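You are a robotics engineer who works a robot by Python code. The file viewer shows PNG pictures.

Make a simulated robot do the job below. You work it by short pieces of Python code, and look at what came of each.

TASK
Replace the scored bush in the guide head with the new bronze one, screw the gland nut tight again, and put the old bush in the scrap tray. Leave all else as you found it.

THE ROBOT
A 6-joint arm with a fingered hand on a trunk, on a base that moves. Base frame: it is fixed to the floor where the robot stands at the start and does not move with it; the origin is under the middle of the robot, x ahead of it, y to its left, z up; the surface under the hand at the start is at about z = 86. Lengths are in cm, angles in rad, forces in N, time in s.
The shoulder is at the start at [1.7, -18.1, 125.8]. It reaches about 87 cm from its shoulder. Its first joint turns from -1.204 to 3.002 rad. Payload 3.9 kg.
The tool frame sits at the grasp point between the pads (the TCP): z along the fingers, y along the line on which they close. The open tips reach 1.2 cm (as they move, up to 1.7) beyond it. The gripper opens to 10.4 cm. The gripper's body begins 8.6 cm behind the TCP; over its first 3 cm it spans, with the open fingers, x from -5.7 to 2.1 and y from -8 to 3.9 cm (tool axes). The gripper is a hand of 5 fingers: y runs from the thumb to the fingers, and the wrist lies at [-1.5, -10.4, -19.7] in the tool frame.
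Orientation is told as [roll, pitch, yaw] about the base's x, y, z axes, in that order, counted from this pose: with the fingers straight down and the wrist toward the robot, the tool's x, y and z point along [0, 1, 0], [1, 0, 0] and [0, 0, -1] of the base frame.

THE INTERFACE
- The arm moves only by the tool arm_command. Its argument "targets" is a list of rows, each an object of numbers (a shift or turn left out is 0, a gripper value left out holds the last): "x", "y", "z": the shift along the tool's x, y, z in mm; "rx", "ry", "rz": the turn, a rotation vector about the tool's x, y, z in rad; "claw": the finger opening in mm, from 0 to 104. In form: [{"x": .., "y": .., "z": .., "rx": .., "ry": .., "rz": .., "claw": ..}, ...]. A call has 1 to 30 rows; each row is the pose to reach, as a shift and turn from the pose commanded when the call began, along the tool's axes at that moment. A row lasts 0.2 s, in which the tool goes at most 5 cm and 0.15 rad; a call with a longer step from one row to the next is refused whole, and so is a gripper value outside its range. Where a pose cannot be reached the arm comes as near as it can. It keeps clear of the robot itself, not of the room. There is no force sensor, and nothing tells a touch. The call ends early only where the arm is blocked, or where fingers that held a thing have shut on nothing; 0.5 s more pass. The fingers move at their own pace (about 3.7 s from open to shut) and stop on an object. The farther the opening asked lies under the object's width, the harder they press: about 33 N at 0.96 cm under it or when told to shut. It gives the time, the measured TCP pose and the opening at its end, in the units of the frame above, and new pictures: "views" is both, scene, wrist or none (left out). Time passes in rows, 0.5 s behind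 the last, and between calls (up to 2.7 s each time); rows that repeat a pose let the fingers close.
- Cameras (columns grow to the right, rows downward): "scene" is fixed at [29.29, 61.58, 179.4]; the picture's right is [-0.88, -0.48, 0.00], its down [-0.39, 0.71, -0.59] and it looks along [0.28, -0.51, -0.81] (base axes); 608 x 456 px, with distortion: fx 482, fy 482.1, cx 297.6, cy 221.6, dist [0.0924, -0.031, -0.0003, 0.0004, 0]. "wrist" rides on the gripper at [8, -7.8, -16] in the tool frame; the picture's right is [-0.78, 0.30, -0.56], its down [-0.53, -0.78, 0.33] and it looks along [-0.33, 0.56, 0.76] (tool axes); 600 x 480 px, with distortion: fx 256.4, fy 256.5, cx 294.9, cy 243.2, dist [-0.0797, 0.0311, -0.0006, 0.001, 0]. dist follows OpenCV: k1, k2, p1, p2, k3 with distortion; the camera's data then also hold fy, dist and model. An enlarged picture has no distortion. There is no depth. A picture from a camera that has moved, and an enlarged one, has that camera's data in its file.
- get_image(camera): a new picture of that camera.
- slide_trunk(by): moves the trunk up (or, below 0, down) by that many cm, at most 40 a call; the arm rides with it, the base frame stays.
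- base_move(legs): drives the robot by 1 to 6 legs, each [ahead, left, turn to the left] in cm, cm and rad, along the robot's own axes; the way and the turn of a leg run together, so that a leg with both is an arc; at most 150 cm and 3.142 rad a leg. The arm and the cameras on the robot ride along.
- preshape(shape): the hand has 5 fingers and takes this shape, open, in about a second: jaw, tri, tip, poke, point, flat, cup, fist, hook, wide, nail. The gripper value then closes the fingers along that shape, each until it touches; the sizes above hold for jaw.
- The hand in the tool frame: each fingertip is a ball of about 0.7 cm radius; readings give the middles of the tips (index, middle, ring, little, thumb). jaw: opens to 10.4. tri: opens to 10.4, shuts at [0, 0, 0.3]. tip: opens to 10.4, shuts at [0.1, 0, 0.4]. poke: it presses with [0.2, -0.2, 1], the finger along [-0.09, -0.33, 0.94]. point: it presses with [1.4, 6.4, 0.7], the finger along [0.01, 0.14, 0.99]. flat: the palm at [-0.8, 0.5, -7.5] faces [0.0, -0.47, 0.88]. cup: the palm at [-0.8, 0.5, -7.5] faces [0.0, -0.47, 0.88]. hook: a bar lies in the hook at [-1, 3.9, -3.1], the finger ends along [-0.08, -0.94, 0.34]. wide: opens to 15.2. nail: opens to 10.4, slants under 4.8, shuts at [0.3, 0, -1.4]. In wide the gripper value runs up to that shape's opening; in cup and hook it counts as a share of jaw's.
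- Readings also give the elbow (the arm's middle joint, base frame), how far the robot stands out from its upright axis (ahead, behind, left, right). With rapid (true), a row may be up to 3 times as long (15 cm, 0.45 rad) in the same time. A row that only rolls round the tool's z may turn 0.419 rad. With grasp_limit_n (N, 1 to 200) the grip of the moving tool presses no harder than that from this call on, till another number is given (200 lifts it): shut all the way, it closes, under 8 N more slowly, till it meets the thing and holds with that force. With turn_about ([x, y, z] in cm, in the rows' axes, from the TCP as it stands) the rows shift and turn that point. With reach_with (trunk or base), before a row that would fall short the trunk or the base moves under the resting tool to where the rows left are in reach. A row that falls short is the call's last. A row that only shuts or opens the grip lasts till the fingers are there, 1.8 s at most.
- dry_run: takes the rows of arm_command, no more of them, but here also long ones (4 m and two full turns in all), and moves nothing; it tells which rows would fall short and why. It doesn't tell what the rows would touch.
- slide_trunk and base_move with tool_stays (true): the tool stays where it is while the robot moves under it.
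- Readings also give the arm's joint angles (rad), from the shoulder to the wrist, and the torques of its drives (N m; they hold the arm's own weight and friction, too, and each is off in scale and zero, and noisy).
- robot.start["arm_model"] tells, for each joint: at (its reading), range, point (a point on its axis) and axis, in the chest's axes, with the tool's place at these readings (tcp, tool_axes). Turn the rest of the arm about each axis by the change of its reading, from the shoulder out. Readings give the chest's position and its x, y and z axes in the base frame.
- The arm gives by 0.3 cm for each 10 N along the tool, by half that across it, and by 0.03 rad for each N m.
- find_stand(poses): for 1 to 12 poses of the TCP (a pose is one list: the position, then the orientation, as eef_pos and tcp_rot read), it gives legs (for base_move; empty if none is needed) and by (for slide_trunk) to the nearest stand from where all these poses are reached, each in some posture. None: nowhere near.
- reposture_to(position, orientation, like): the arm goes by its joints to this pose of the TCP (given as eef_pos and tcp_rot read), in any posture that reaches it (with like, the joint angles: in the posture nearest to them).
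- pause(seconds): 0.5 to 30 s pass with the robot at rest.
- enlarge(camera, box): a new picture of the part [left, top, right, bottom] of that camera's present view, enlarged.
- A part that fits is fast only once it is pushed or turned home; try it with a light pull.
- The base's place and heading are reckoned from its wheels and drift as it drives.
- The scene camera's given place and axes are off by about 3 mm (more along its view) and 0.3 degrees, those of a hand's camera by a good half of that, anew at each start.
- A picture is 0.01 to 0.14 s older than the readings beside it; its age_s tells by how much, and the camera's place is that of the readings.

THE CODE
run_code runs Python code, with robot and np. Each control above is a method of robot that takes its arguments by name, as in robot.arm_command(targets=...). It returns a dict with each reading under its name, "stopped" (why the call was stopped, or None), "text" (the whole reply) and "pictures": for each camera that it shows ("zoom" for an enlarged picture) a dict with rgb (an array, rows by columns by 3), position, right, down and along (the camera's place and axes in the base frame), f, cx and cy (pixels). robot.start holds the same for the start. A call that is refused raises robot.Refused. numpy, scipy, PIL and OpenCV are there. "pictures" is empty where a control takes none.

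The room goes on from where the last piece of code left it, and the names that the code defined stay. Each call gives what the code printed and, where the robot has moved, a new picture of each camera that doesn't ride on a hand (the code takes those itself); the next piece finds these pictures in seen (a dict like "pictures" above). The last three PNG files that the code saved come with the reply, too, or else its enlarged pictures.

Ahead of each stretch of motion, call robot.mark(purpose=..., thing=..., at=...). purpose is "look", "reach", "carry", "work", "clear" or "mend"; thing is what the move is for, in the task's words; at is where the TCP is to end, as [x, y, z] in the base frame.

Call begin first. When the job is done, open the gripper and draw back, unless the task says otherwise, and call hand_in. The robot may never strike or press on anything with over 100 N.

Request:
begin()

```text
The code runs in /workdir/runs/start0.
clock: 0.0
eef_pos: [54.15, -45.46, 106.57]
tcp_rot: [0.0, 0.002, 0.004]
gripper_width: 10.38
shape: jaw
fingertips: [[0.62, 5.8, 0.38], [-1.08, 5.96, 0.44], [-2.85, 5.89, 0.01], [-4.33, 5.69, -1.96], [-0.02, -5.95, 0.21]]
joint angles: [-0.571, 2.325, 0.0, 1.724, 1.873, -0.251, 0.468]
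joint torques: [18.77, 13.32, 1.4, -6.02, -0.51, 1.0, 0.0]
elbow: [16.82, -42.15, 143.01]
trunk travel left (down, up): [-36.2, 9.5]
robot x, y, heading: [-0.17, -0.31, 0.004]
stands out: [61.8, 28.4, 28.4, 51.7]
chest position: [-2.04, -0.5, 125.84]
chest axes: [[0.9997, 0.0001, -0.0264], [0.0, 1.0, 0.0037], [0.0264, -0.0037, 0.9996]]
at 0 s; pictures: scene
```

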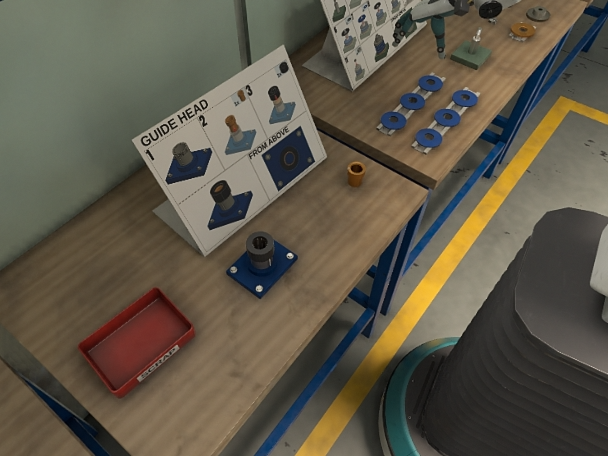

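```python
from PIL import Image
import cv2, json
print(robot.start.keys())
print(robot.start['arm_model'])
p=robot.start['pictures']['scene']; print({k:v for k,v in p.items() if k!='rgb'})
def save(p,n): Image.fromarray(p['rgb']).save(n)
z1=robot.enlarge(camera='scene',box=[125,35,335,260]); save(z1['pictures']['zoom'],'card.png')
z2=robot.enlarge(camera='scene',box=[212,220,312,305]); save(z2['pictures']['zoom'],'head.png')
z3=robot.enlarge(camera='scene',box=[316,144,396,204]); save(z3['pictures']['zoom'],'bush.png')
print(z2['text']);print({k:v for k,v in z2['pictures']['zoom'].items() if k!='rgb'}, z2['pictures']['zoom']['rgb'].shape)
```

```text
dict_keys(['stopped', 'text', 'clock', 'eef_pos', 'tcp_rot', 'gripper_width', 'shape', 'fingertips', 'joint angles', 'joint torques', 'elbow', 'trunk travel left (down, up)', 'robot x, y, heading', 'stands out', 'chest position', 'chest axes', 'pictures', 'arm_model'])
{'at': [-0.57072, 2.32478, 0.0, 1.72439, 1.87291, -0.25045, 0.46827], 'range': [[-1.15192, 2.96706], [-0.40143, 2.56563], [0.0, 0.0], [0.03491, 2.51327], [-2.86234, 2.86234], [-2.00713, 2.00713], [-3.00197, 3.00197]], 'point': [[3.86, -10.69, 0.15], [3.86, -17.66, 0.17], [7.52, -24.88, 5.92], [18.58, -41.72, 17.73], [27.58, -42.81, 13.16], [45.76, -46.06, 2.12], [49.18, -46.08, -2.18]], 'axis': [[-0.0001, -1.0, 0.0037], [-0.8422, 0.0021, 0.5392], [0.0, 0.0, 0.0], [0.3932, 0.6868, 0.6114], [0.7758, 0.1091, -0.6215], [0.3541, -0.8905, 0.2858], [0.6221, -0.0038, -0.7829]], 'slides': [False, False, False, False, False, False, False], 'tcp': [56.7, -44.66, -17.34], 'tool_axes': [[-0.0008, 1.0, -0.0056], [0.9997, 0.001, 0.0257], [0.0257, -0.0055, -0.9997]]}
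{'position': array([ 29.29,  61.58, 179.4 ]), 'right': array([-0.8781, -0.4785,  0.    ]), 'down': array([-0.3879,  0.7119, -0.5854]), 'along': array([ 0.2801, -0.5141, -0.8107]), 'f': 482.0, 'cx': 297.6, 'cy': 221.6, 'fy': 482.1, 'dist': array([ 0.0924, -0.031 , -0.0003,  0.0004,  0.    ]), 'model': 'radial', 'age_s': 0.05}
5.36 times; it has an f, cx and cy of its own
{'position': array([ 29.29,  61.58, 179.4 ]), 'right': array([-0.8781, -0.4785,  0.    ]), 'down': array([-0.3879,  0.7119, -0.5854]), 'along': array([ 0.2801, -0.5141, -0.8107]), 'f': 2583.9, 'cx': 494.1, 'cy': 8.7, 'age_s': 0.05} (454, 608, 3)
at 0 s; pictures: card.png, head.png, bush.png
```

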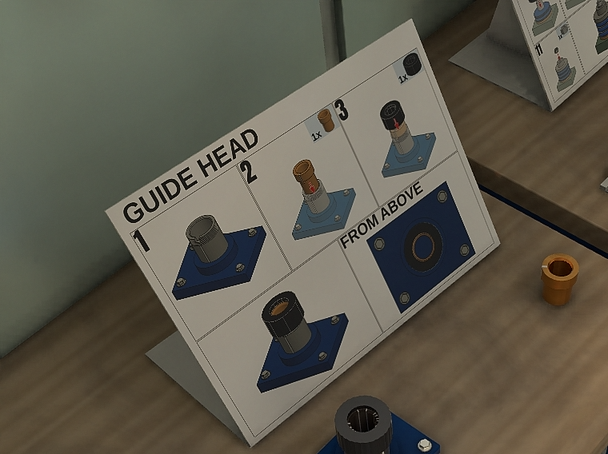

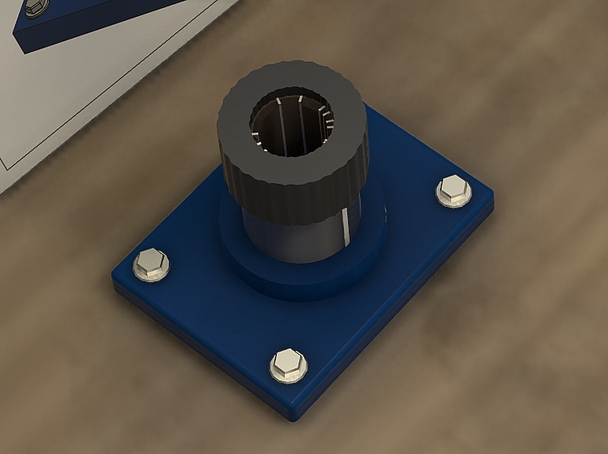

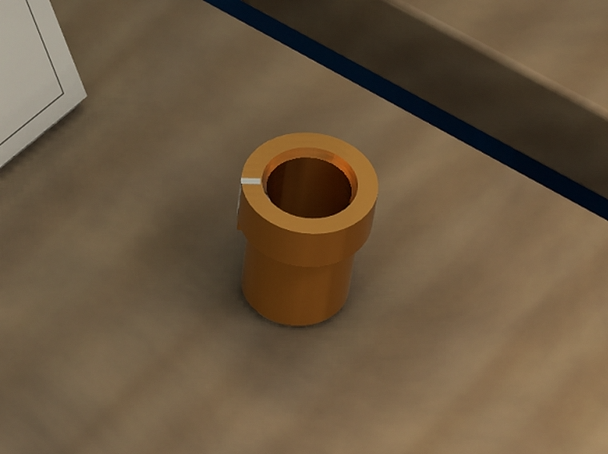

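```python
def zoom(cam,box,n=None,up=1):
    z=robot.enlarge(camera=cam,box=box)['pictures']['zoom']
    if n:
        im=Image.fromarray(z['rgb'])
        if up!=1: im=im.resize((int(im.width*up),int(im.height*up)),Image.BICUBIC)
        im.save(n)
    return z
a=zoom('scene',[155,133,221,188],'c1.png',1.5)
b=zoom('scene',[212,85,272,160],'c2.png',1.5)
c=zoom('scene',[250,55,310,130],'c3.png',1.5)
```

```text
at 0 s; pictures: c1.png, c2.png, c3.png
```

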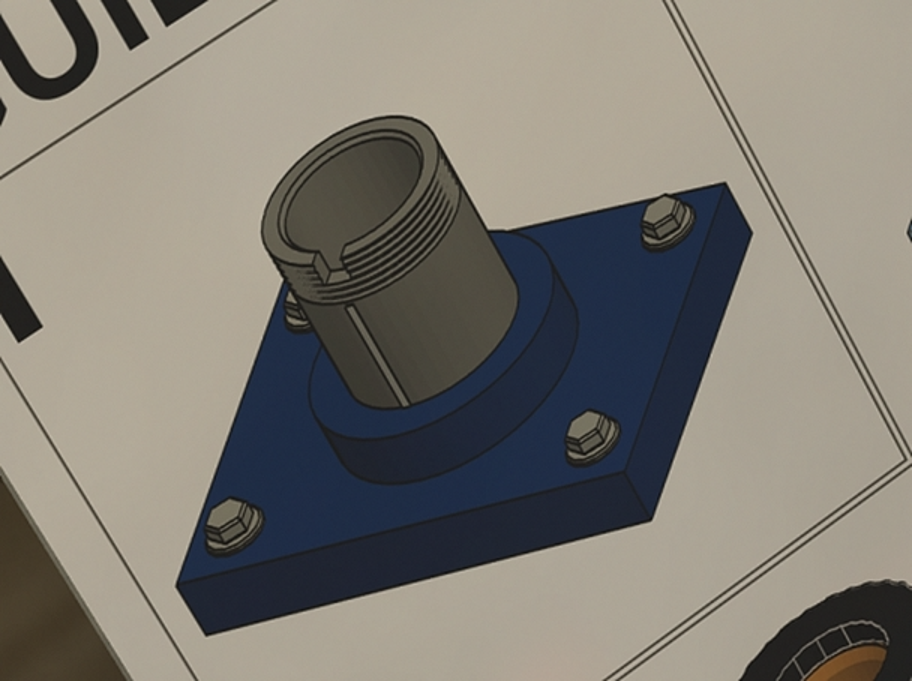

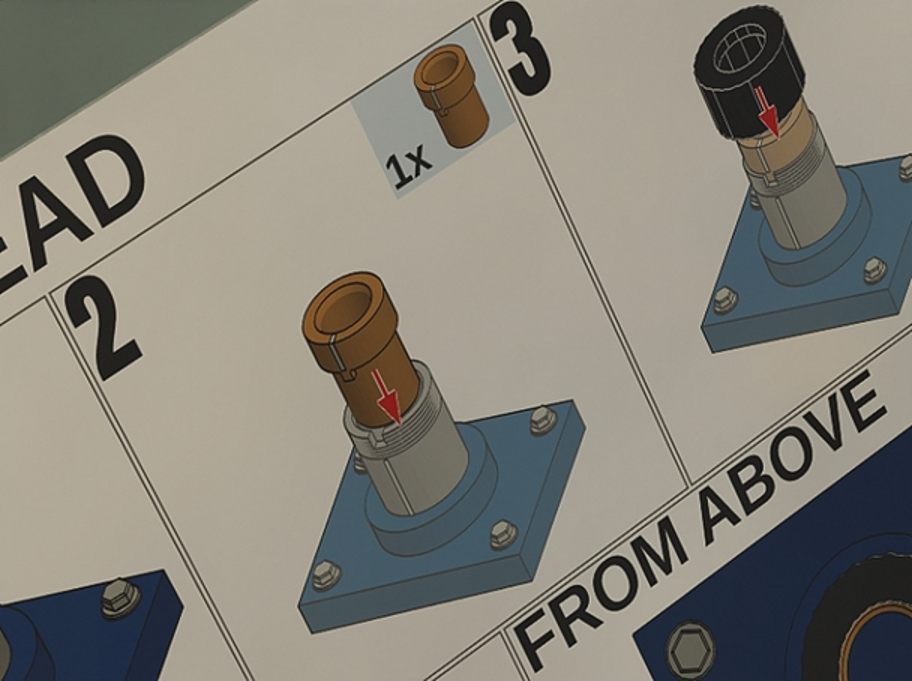

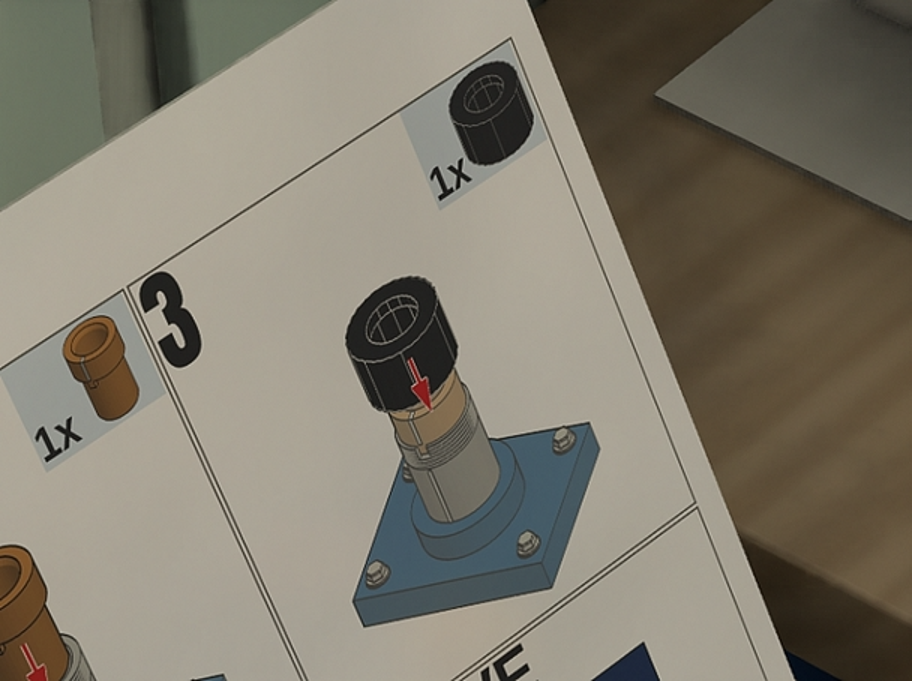

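```python
w=robot.get_image(camera='wrist'); save(w['pictures']['wrist'],'w.png'); w0=w['pictures']['wrist']
print({k:v for k,v in w0.items() if k!='rgb'})
a=zoom('scene',[195,175,261,235],'c1.png',1.5)
b=zoom('scene',[255,120,325,195],'c2.png',1.5)
```

```text
{'position': array([ 46.36, -37.48, 122.57]), 'right': array([ 0.2984, -0.7759,  0.5559]), 'down': array([-0.776 , -0.5363, -0.3321]), 'along': array([ 0.5557, -0.3322, -0.7621]), 'f': 256.4, 'cx': 294.9, 'cy': 243.2, 'fy': 256.5, 'dist': array([-0.0797,  0.0311, -0.0006,  0.001 ,  0.    ]), 'model': 'radial', 'age_s': 0.039}
at 0 s; pictures: w.png, c1.png, c2.png
```

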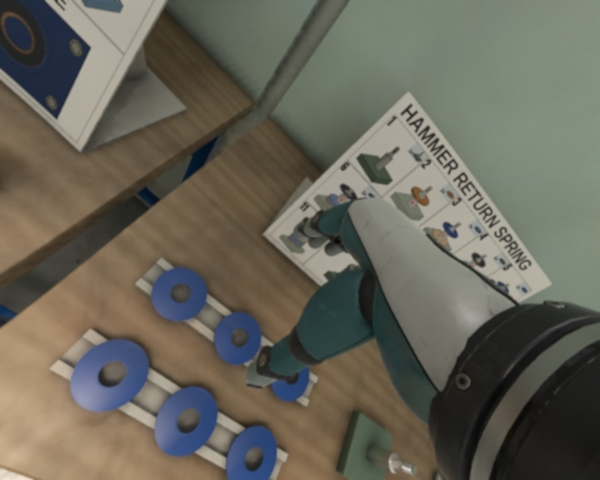

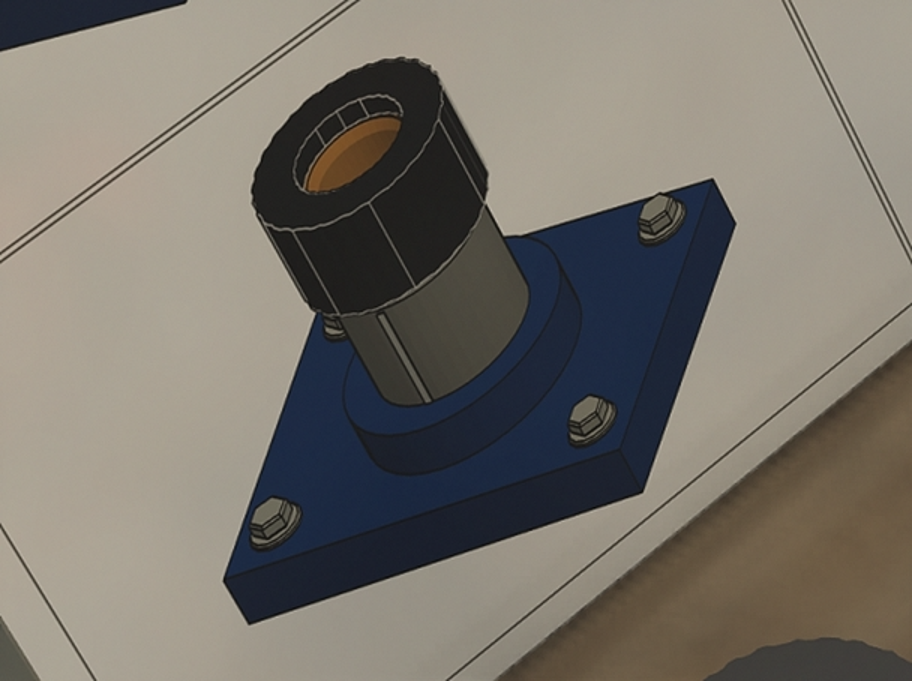

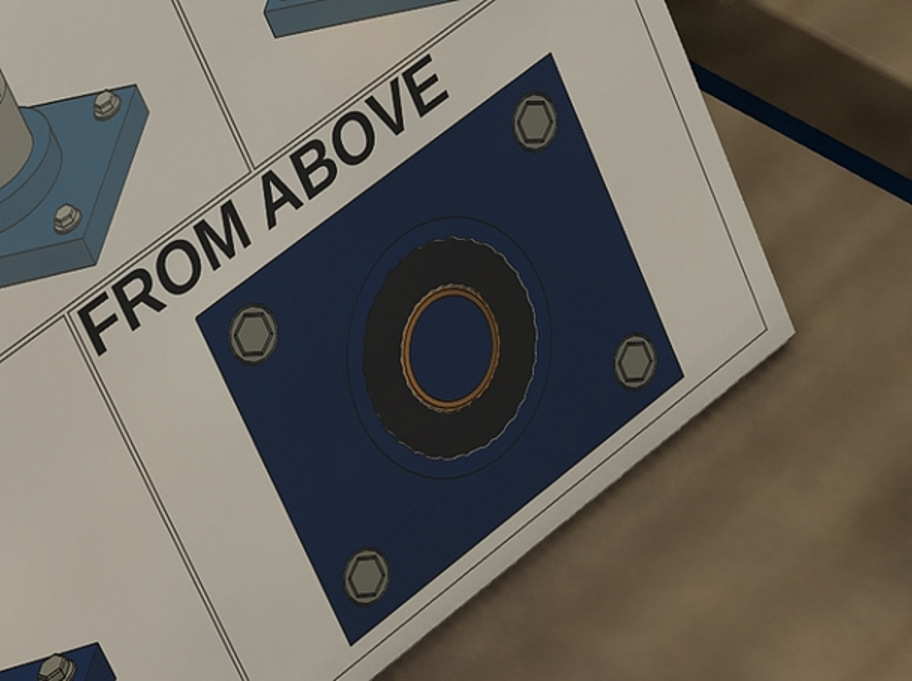

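```python
from scipy.spatial.transform import Rotation as Rot
from scipy.optimize import least_squares
def ray(p,u,v):
    if 'dist' in p:
        K=np.array([[p['f'],0,p['cx']],[0,p.get('fy',p['f']),p['cy']],[0,0,1]])
        x,y=cv2.undistortPoints(np.array([[[u,v]]],float),K,np.array(p['dist']))[0,0]
    else:
        x=(u-p['cx'])/p['f'];y=(v-p['cy'])/p['f']
    d=np.array(p['along'])+x*np.array(p['right'])+y*np.array(p['down'])
    return np.array(p['position'],float),d/np.linalg.norm(d)
def onz(p,u,v,z):
    o,d=ray(p,u,v); return o+d*(z-o[2])/d[2]
def proj(p,P):
    P=np.atleast_2d(np.array(P,float))-p['position']
    c=np.stack([P@p['right'],P@p['down'],P@p['along']],1)
    K=np.array([[p['f'],0,p['cx']],[0,p.get('fy',p['f']),p['cy']],[0,0,1]])
    uv,_=cv2.projectPoints(c,np.zeros(3),np.zeros(3),K,np.array(p.get('dist',np.zeros(5)),float))
    return uv[:,0]
np.set_printoptions(precision=3,suppress=True,linewidth=150)
S=robot.start['pictures']['scene']
H=z2['pictures']['zoom'];B=z3['pictures']['zoom']
print('plate bottom corners',[onz(H,*q,86) for q in [(115,290),(294,422),(494,208)]])
print('bush bottom',onz(B,296,283,86), onz(B,296,326,86))
print('tray',[onz(S,*q,88.5) for q in [(79,346),(157,288),(194,327),(117,393)]])
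print('card',[onz(S,*q,86) for q in [(206,255),(327,160),(153,210)]])
print('table',[onz(S,*q,86) for q in [(428,190),(218,455),(300,127),(435,180),(0,270)]])
Hh=zoom('scene',[222,222,298,302],'head.png',2)
Bb=zoom('scene',[330,155,380,193],'bush.png',2)
print(Hh['f'],Bb['f'],Hh['rgb'].shape,Bb['rgb'].shape)
# triangulate card corner with the wrist picture
def tri(*obs):
    A=np.zeros((3,3));b=np.zeros(3)
    for p,u,v in obs:
        o,d=ray(p,u,v);M=np.eye(3)-np.outer(d,d);A+=M;b+=M@o
    P=np.linalg.solve(A,b)
    return P,[np.round(proj(p,P)[0]-[u,v],1) for p,u,v in obs]
print(tri((B,87,97),(w0,80,151)))
```

```text
plate bottom corners [array([68.458, 22.445, 86.   ]), array([58.834, 24.071, 86.   ]), array([56.596, 11.47 , 86.   ])]
bush bottom [ 54.822 -15.634  86.   ] [ 54.039 -13.925  86.   ]
tray [array([83.532, 50.038, 88.5  ]), array([78.389, 33.155, 88.5  ]), array([66.441, 36.606, 88.5  ]), array([71.159, 53.467, 88.5  ])]
card [array([75.338, 20.503, 86.   ]), array([ 64.327, -18.871,  86.   ]), array([93.857, 16.023, 86.   ])]
table [array([ 37.69 , -21.705,  86.   ]), array([49.736, 53.086, 86.   ]), array([ 76.455, -26.373,  86.   ]), array([ 37.274, -25.643,  86.   ]), array([112.056,  44.628,  86.   ])]
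2745.4 5774.9 (454, 608, 3) (454, 608, 3)
(array([ 64.899, -19.703,  86.358]), [array([-4.9, -4.8]), array([-1.4,  1.3])])
at 0 s; pictures: head.png, bush.png
```

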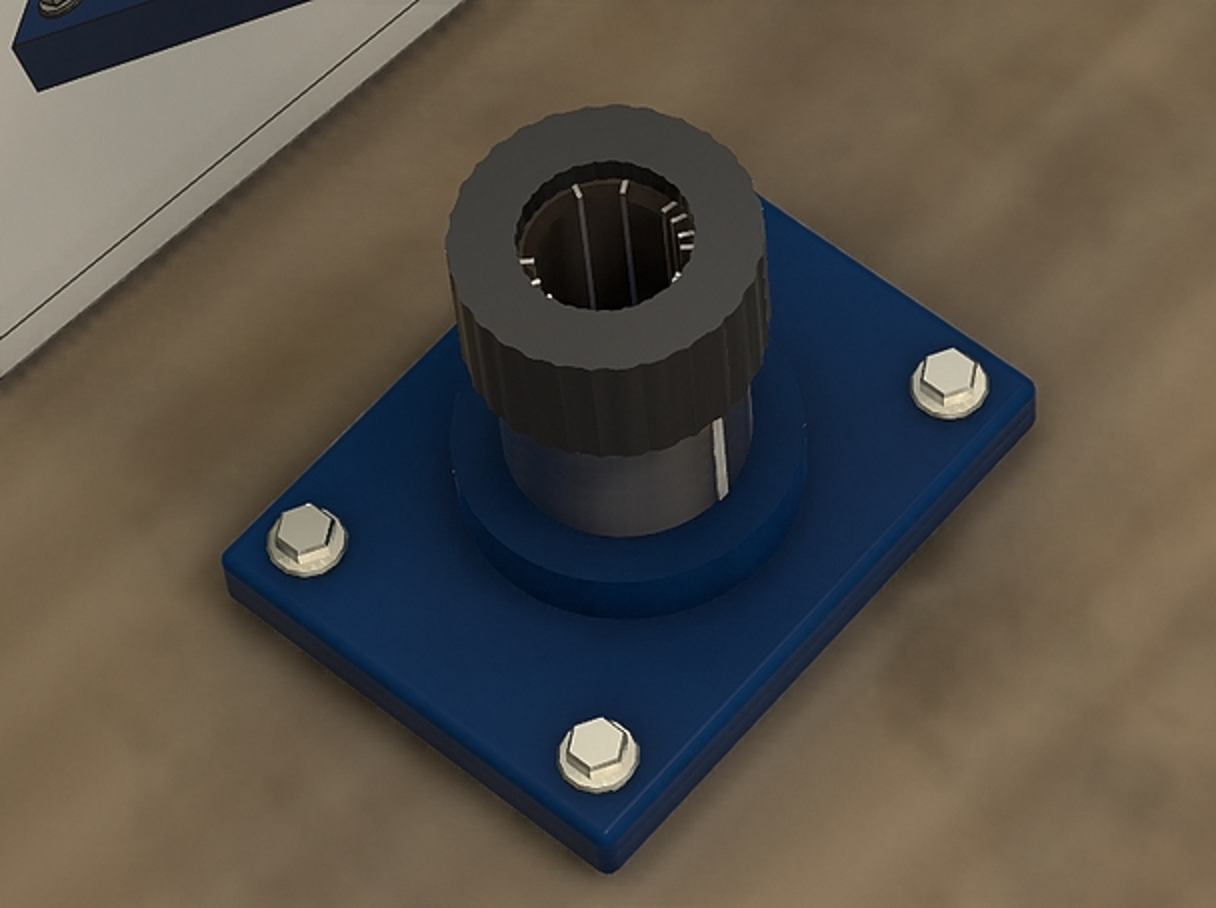

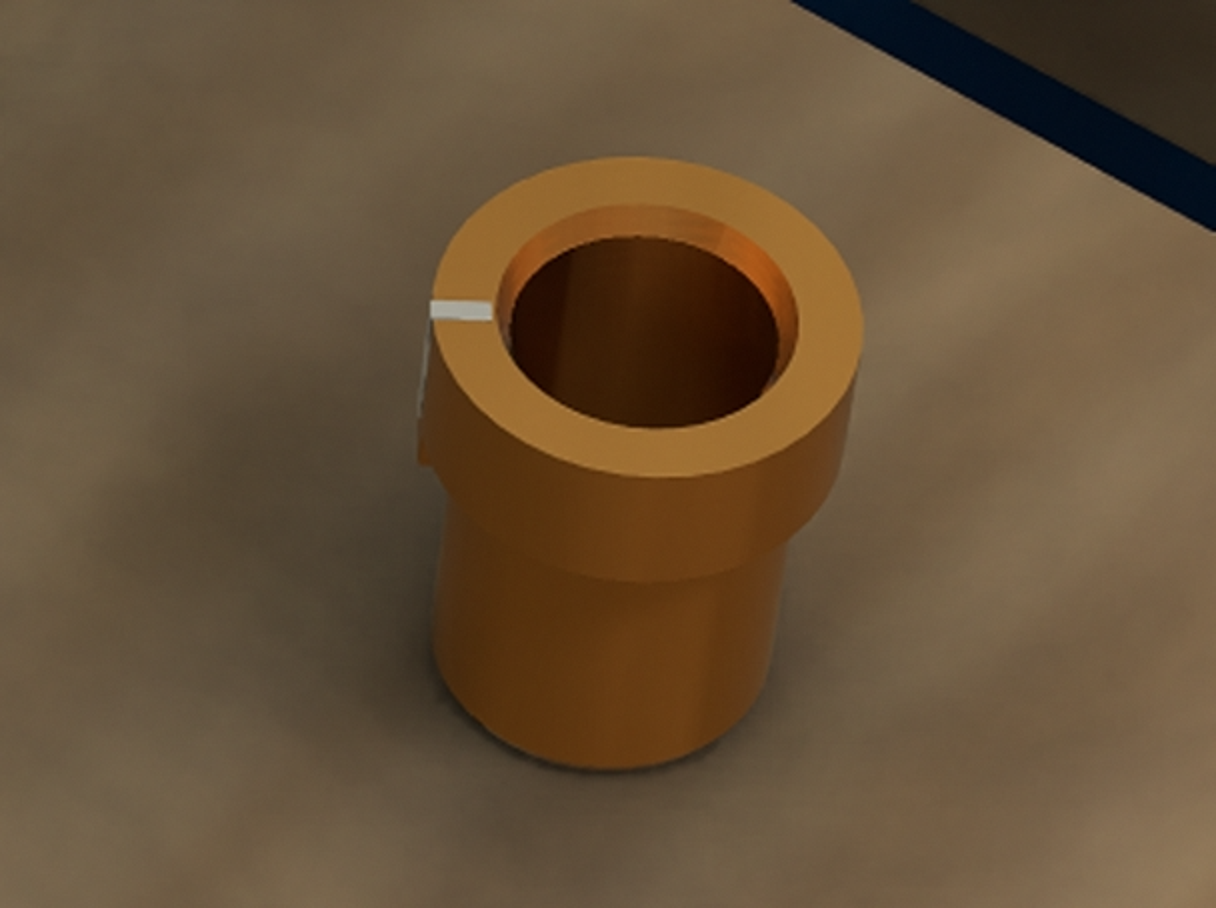

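```python
def U(pts,up=2): return (np.array(pts,float)+0.5)/up-0.5
def circ(c,r,z,n=90):
    t=np.linspace(0,2*np.pi,n);return np.stack([c[0]+r*np.cos(t),c[1]+r*np.sin(t),np.full(n,z)],1)
def overlay(p,curves,name,up=2,crop=None):
    im=np.array(Image.fromarray(p['rgb']).resize((p['rgb'].shape[1]*up,p['rgb'].shape[0]*up),Image.BICUBIC))
    for C in curves:
        for u,v in (proj(p,C)+0.5)*up-0.5:
            if abs(u)<5000 and abs(v)<5000: cv2.circle(im,(int(round(u)),int(round(v))),1,(0,255,0),-1)
    Image.fromarray(im).save(name)
def cres(p,pts,c,r,z): return [np.linalg.norm(onz(p,u,v,z)[:2]-c)-r for u,v in pts]
# bush
top=U([(432,305),(636,156),(863,325),(660,477),(500,425),(800,432),(490,205),(790,203)])
fl=U([(650,581),(790,535),(520,545),(830,487)])
bot=U([(610,770),(700,745),(500,735),(450,690),(755,695)])
def f(q):
    c=q[:2]
    return cres(Bb,top,c,q[2],q[3])+cres(Bb,fl,c,q[2],q[4])+cres(Bb,bot,c,q[5],86)
r=least_squares(f,[54.8,-15.6,2,91,89,1.7]);print(r.x,np.abs(r.fun).max());qb=r.x
overlay(Bb,[circ(qb[:2],qb[2],qb[3]),circ(qb[:2],qb[2],qb[4]),circ(qb[:2],qb[5],86)],'bush.png')
m=onz(Bb,*U((460,310)),qb[3]); print('mark ang',np.degrees(np.arctan2(*(m[:2]-qb[:2])[::-1])))
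print('bore chamfer',cres(Bb,U([(497,312),(798,322),(640,204),(655,428)]),qb[:2],0,qb[3]))
# head
for z in (87,87.2,87.4): print(z,[onz(Hh,*U(q),z) for q in [(220,555),(608,842),(1038,385)]])
print([onz(Hh,*U(q),86) for q in [(228,593),(610,878),(1038,421)]])
```

```text
[ 54.826 -15.497   2.19   91.128  89.539   1.751] 0.04200228976490905
mark ang 26.705369272242436
bore chamfer [np.float64(1.543376663903673), np.float64(1.5341744522661915), np.float64(1.530842533732653), np.float64(1.546288898697535)]
87 [array([68.682, 22.245, 87.   ]), array([58.901, 23.93 , 87.   ]), array([56.638, 11.29 , 87.   ])]
87.2 [array([68.596, 22.33 , 87.2  ]), array([58.836, 24.011, 87.2  ]), array([56.579, 11.399, 87.2  ])]
87.4 [array([68.511, 22.416, 87.4  ]), array([58.772, 24.093, 87.4  ]), array([56.52 , 11.508, 87.4  ])]
[array([68.5  , 22.456, 86.   ]), array([58.798, 24.147, 86.   ]), array([56.532, 11.483, 86.   ])]
at 0 s; pictures: bush.png
```

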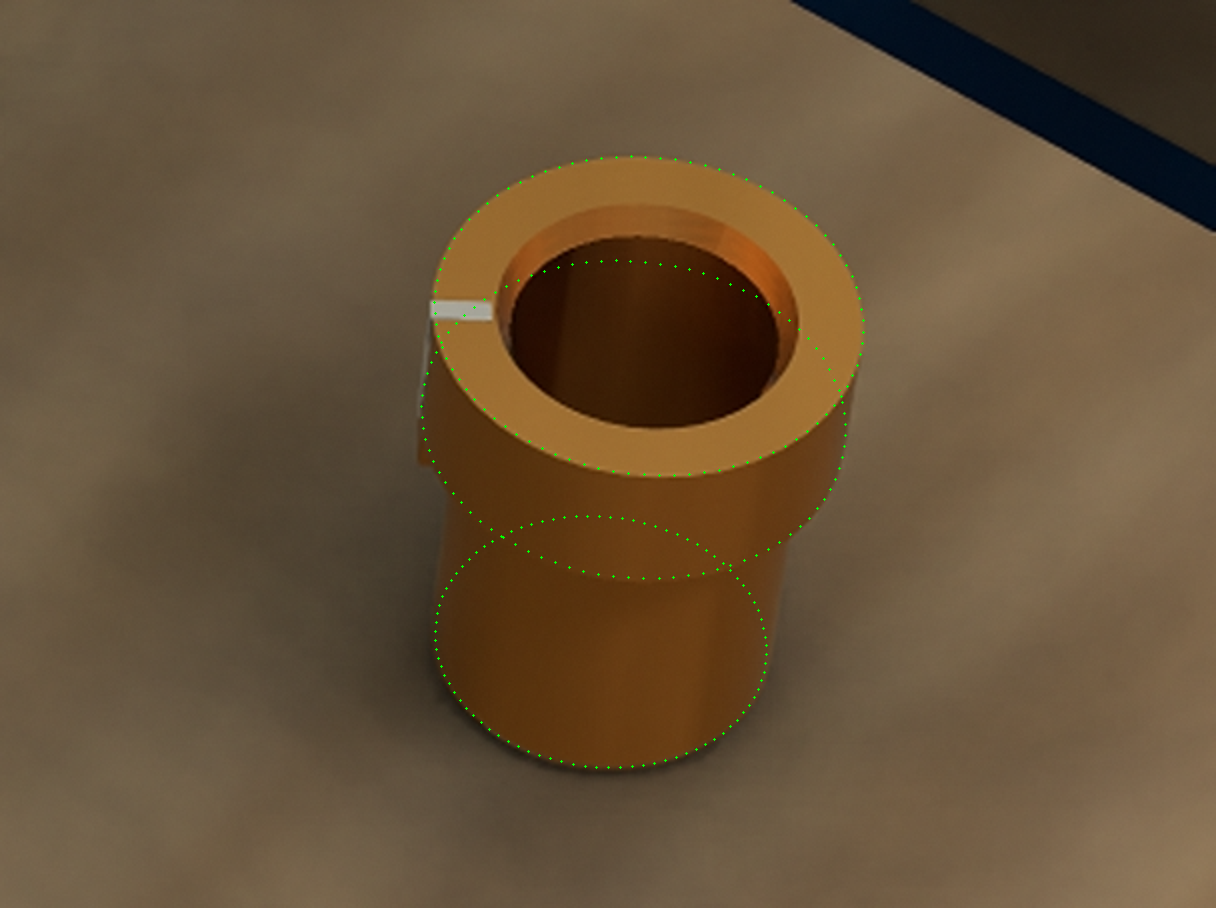

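```python
c0=np.array([62.515,16.96])
ntop=U([(447,240),(610,104),(767,235),(610,369),(500,340),(720,332),(500,143),(715,138)])
nbot=U([(610,456),(720,420),(530,434),(480,390),(755,375)])
tb=U([(620,536),(722,496),(540,508),(680,525)])
bt=U([(620,582),(500,538),(760,535),(805,440),(452,440)])
bb=U([(630,617),(540,594),(720,594)])
nin=U([(515,235),(610,160),(696,235),(606,311)])
def f(q):
    c=q[:2]
    return cres(Hh,ntop,c,q[2],q[3])+cres(Hh,nbot,c,q[2],q[4])+cres(Hh,tb,c,q[5],q[6])+cres(Hh,bt,c,q[7],q[6])+cres(Hh,bb,c,q[7],87.4)+cres(Hh,nin,c,q[8],q[3])+list(3*(c-c0))
r=least_squares(f,[*c0,3,95,92,2.4,88.6,3.5,1.6]);print(r.x,np.abs(r.fun).max());qh=r.x
c=qh[:2]
overlay(Hh,[circ(c,qh[2],qh[3]),circ(c,qh[2],qh[4]),circ(c,qh[5],qh[6]),circ(c,qh[7],qh[6]),circ(c,qh[7],87.4)],'head.png')
m=onz(Hh,*U((722,497)),qh[6]); print('mark ang',np.degrees(np.arctan2(*(m[:2]-c)[::-1])))
R0=np.array([[0,1,0],[1,0,0],[0,0,-1]],float).T
def Rof(rpy): return Rot.from_euler('xyz',rpy).as_matrix()@R0
for P in ([62.5,17,95],[54.8,-15.5,90],[75,43,92]):
  for yaw in (-1.5,-1,-.5,0,.5,1,1.5,2,2.5,3):
    print(P,yaw,robot.find_stand(poses=[P+[0,0,yaw]])['text'][:200])
```

```text
[62.516 16.944  2.905 95.642 92.729  2.313 88.736  3.34   1.649] 0.09554134784137602
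mark ang 170.44398709247355
[62.5, 17, 95] -1.5 legs: [[7.5, 37.5, 0.0]]
by: 0.0
[62.5, 17, 95] -1 legs: [[7.5, 22.5, 0.0], [0.0, 0.0, 0.262]]
by: 0.0
[62.5, 17, 95] -0.5 legs: [[0.0, 22.5, 0.0]]
by: -10.0
[62.5, 17, 95] 0 legs: [[0.0, 7.5, 0.0], [0.0, 0.0, 0.262]]
by: -10.0
[62.5, 17, 95] 0.5 legs: [[0.0, 0.0, 0.524]]
by: 0.0
[62.5, 17, 95] 1 legs: [[7.5, 15.0, 0.0]]
by: 0.0
[62.5, 17, 95] 1.5 legs: [[15.0, 15.0, 0.0]]
by: 0.0
[62.5, 17, 95] 2 legs: [[7.5, 15.0, 0.0], [0.0, 0.0, 0.524]]
by: 0.0
[62.5, 17, 95] 2.5 legs: [[15.0, 15.0, 0.0], [0.0, 0.0, 0.524]]
by: -10.0
[62.5, 17, 95] 3 legs: [[15.0, 22.5, 0.0], [0.0, 0.0, 0.524]]
by: 0.0
[54.8, -15.5, 90] -1.5 legs: [[0.0, 0.0, 0.262]]
by: 0.0
[54.8, -15.5, 90] -1 legs: []
by: 0.0
[54.8, -15.5, 90] -0.5 legs: [[0.0, 7.5, 0.0]]
by: 0.0
[54.8, -15.5, 90] 0 legs: [[0.0, 7.5, 0.0]]
by: 0.0
[54.8, -15.5, 90] 0.5 legs: []
by: 0.0
[54.8, -15.5, 90] 1 legs: []
by: 0.0
[54.8, -15.5, 90] 1.5 legs: [[7.5, 0.0, 0.0]]
by: 0.0
[54.8, -15.5, 90] 2 legs: [[7.5, 0.0, 0.0], [0.0, 0.0, 0.262]]
by: 0.0
[54.8, -15.5, 90] 2.5 legs: [[7.5, 0.0, 0.0], [0.0, 0.0, 0.262]]
by: -10.0
[54.8, -15.5, 90] 3 legs: [[7.5, 7.5, 0.0], [0.0, 0.0, 0.262]]
by: -10.0
[75, 43, 92] -1.5 legs: [[22.5, 60.0, 0.0]]
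by: 0.0
[75, 43, 92] -1 legs: [[22.5, 60.0, 0.0]]
by: 0.0
[75, 43, 92] -0.5 legs: [[15.0, 52.5, 0.0]]
by: 0.0
[75, 43, 92] 0 legs: [[15.0, 22.5, 0.0], [0.0, 0.0, 0.524]]
by: -10.0
[75, 43, 92] 0.5 legs: [[15.0, 22.5, 0.0], [0.0, 0.0, 0.524]]
by: 0.0
[75, 43, 92] 1 legs: [[15.0, 30.0, 0.0], [0.0, 0.0, 0.262]]
by: -10.0
[75, 43, 92] 1.5 legs: [[15.0, 22.5, 0.0], [0.0, 0.0, 0.524]]
by: -20.0
[75, 43, 92] 2 legs: [[15.0, 37.5, 0.0], [0.0, 0.0, 0.524]]
by: -20.0
[75, 43, 92] 2.5 legs: [[22.5, 60.0, 0.0], [0.0, 0.0, 0.262]]
by: -20.0
[75, 43, 92] 3 legs: [[22.5, 60.0, 0.0], [0.0, 0.0, 0.524]]
by: -10.0
at 0 s; pictures: scene, head.png
```

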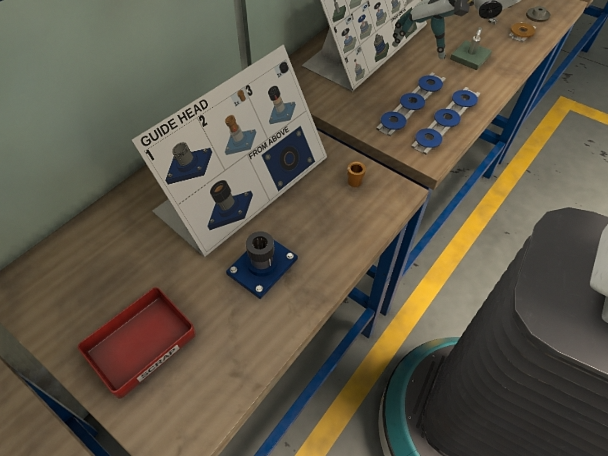

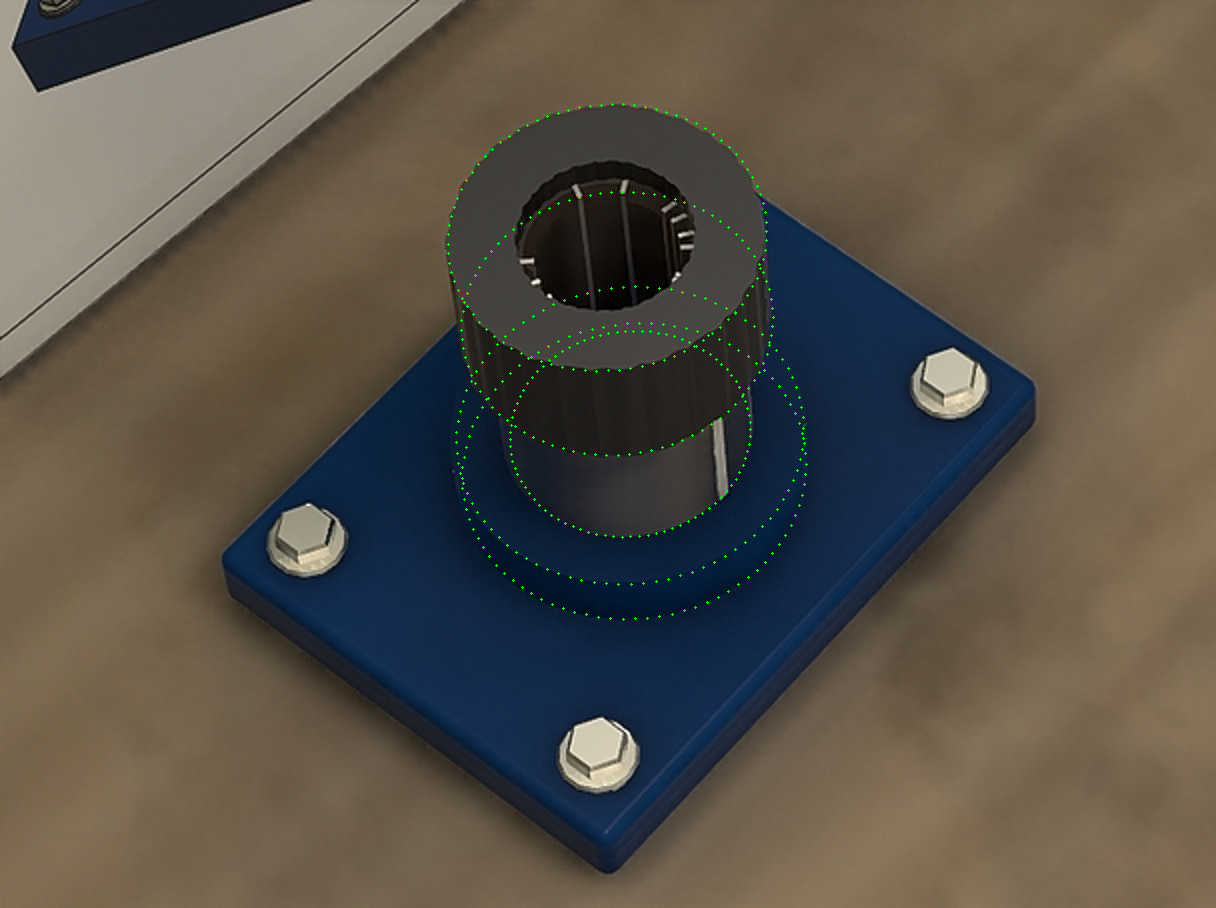

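```python
am=robot.start['arm_model']
AT=np.array(am['at']);RG=np.array(am['range']);PT=np.array(am['point']);AX=np.array(am['axis']);IDX=[0,1,3,4,5,6]
for i in IDX: AX[i]/=np.linalg.norm(AX[i])
TC=np.array(am['tcp']);TA=Rot.from_matrix(np.array(am['tool_axes']).T).as_matrix()
def rotm(a,t):
    K=np.array([[0,-a[2],a[1]],[a[2],0,-a[0]],[-a[1],a[0],0]]);return np.eye(3)+np.sin(t)*K+(1-np.cos(t))*K@K
def Rz(t): return rotm([0,0,1],t)
def fk(q,ch):
    R=ch[1].copy();t=ch[0].copy();pts=[];axs=[]
    for i in IDX:
        pts.append(R@PT[i]+t);axs.append(R@AX[i])
        Ri=rotm(AX[i],q[i]-AT[i]);t=t+R@(PT[i]-Ri@PT[i]);R=R@Ri
    return R@TC+t,R@TA,np.array(pts),np.array(axs)
def jac(q,ch):
    p,R,pts,axs=fk(q,ch);return p,R,np.vstack([np.cross(axs,p-pts).T,axs.T])
def ik(P,Rt,q0,ch,it=30):
    q=np.array(q0,float)
    for k in range(it):
        p,R,J=jac(q,ch);e=np.r_[P-p,20*cv2.Rodrigues(Rt@R.T)[0].ravel()];J[3:]*=20
        if np.linalg.norm(e)<0.01: break
        d=np.linalg.solve(J.T@J+0.3*np.eye(6),J.T@e);d*=min(1,0.4/np.abs(d).max())
        q[IDX]=np.clip(q[IDX]+d,RG[IDX,0],RG[IDX,1])
    return q,np.linalg.norm(e)
st=robot.start
ch0=(np.array(st['chest position']),np.array(st['chest axes']).T)
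print(fk(st['joint angles'],ch0)[:3])
b0=np.array(st['robot x, y, heading'])
def chest(x,y,h,dz):
    Rr=Rz(h-b0[2]);return (Rr@(ch0[0]-[b0[0],b0[1],0])+[x,y,dz],Rr@ch0[1])
HEAD=np.array([62.55,16.95,94.2]);BUSH=np.array([54.83,-15.5,90.5]);TRAY=np.array([74,41,91])
def sweep(P,ch,qs,y0=0.3,step=0.15):
    q,e=ik(P,Rof([0,0,y0]),qs,ch,100)
    if e>0.05: return {}
    out={round(y0,2):q}
    for s in (1,-1):
        qq=q;y=y0
        while abs(y-y0)<4.5:
            y+=s*step;q2,e=ik(P,Rof([0,0,y]),qq,ch)
            if e>0.05 or np.abs(q2-qq).max()>0.9: break
            qq=q2;out[round(y,2)]=qq
    return dict(sorted(out.items()))
for stand in [(12,30,0.3,0),(12,30,0.6,0),(12,30,0.6,-12),(12,30,0.6,8),(12,28,0.9,0),(13,35,0,0),(13,35,0,-12)]:
    ch=chest(*stand);print(stand)
    for nm,P in (('head',HEAD),('bush',BUSH),('tray',TRAY)):
      for qs in (AT,AT*[1,1,1,1,1,-1,1]+[0,0,0,0,-np.pi,0,-np.pi]):
        o=sweep(P,ch,qs,y0=-0.5 if nm=='bush' else 0.3)
        if o: print('  ',nm,min(o),max(o),'min|q6|',round(min(abs(q[5]) for q in o.values()),2),o[min(o)],o[max(o)])
```

```text
(array([ 54.182, -45.108, 106.839]), array([[-0.001,  1.   , -0.001],
       [ 1.   ,  0.001, -0.002],
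       [-0.002, -0.001, -1.   ]]), array([[  1.823, -11.19 , 125.848],
       [  1.823, -18.16 , 125.843],
       [ 17.01 , -42.279, 142.918],
       [ 25.887, -43.354, 138.109],
       [ 43.769, -46.567, 126.582],
       [ 47.072, -46.574, 122.191]]))
(12, 30, 0.3, 0)
   head -0.15 0.6 min|q6| 0.29 [-0.865  2.492  0.     2.256  0.359 -0.814  2.581] [-0.819  2.162  0.     2.07  -0.054 -0.291  1.976]
(12, 30, 0.6, 0)
(12, 30, 0.6, -12)
(12, 30, 0.6, 8)
   head -0.6 0.3 min|q6| 0.66 [-0.118  0.956  0.     2.089 -2.836  1.727 -1.629] [-0.708  1.861  0.     2.074 -2.722  0.66  -1.414]
(12, 28, 0.9, 0)
   tray -0.15 0.9 min|q6| 0.12 [-0.993  2.513  0.     1.926  0.849 -0.759  2.656] [-0.935  2.109  0.     1.668 -0.273 -0.118  2.377]
(13, 35, 0, 0)
   bush -2.0 -0.5 min|q6| 0.73 [-1.045  2.521  0.     1.721  1.673 -0.926  2.758] [-0.597  1.555  0.     1.91   0.53  -0.727  1.441]
   bush -2.15 -0.2 min|q6| 0.4 [-1.128  2.487  0.     1.218 -1.115  1.052 -0.836] [-0.459  1.592  0.     1.506 -1.686  0.453 -2.89 ]
(13, 35, 0, -12)
at 0 s; pictures: none, as the robot has not moved
```

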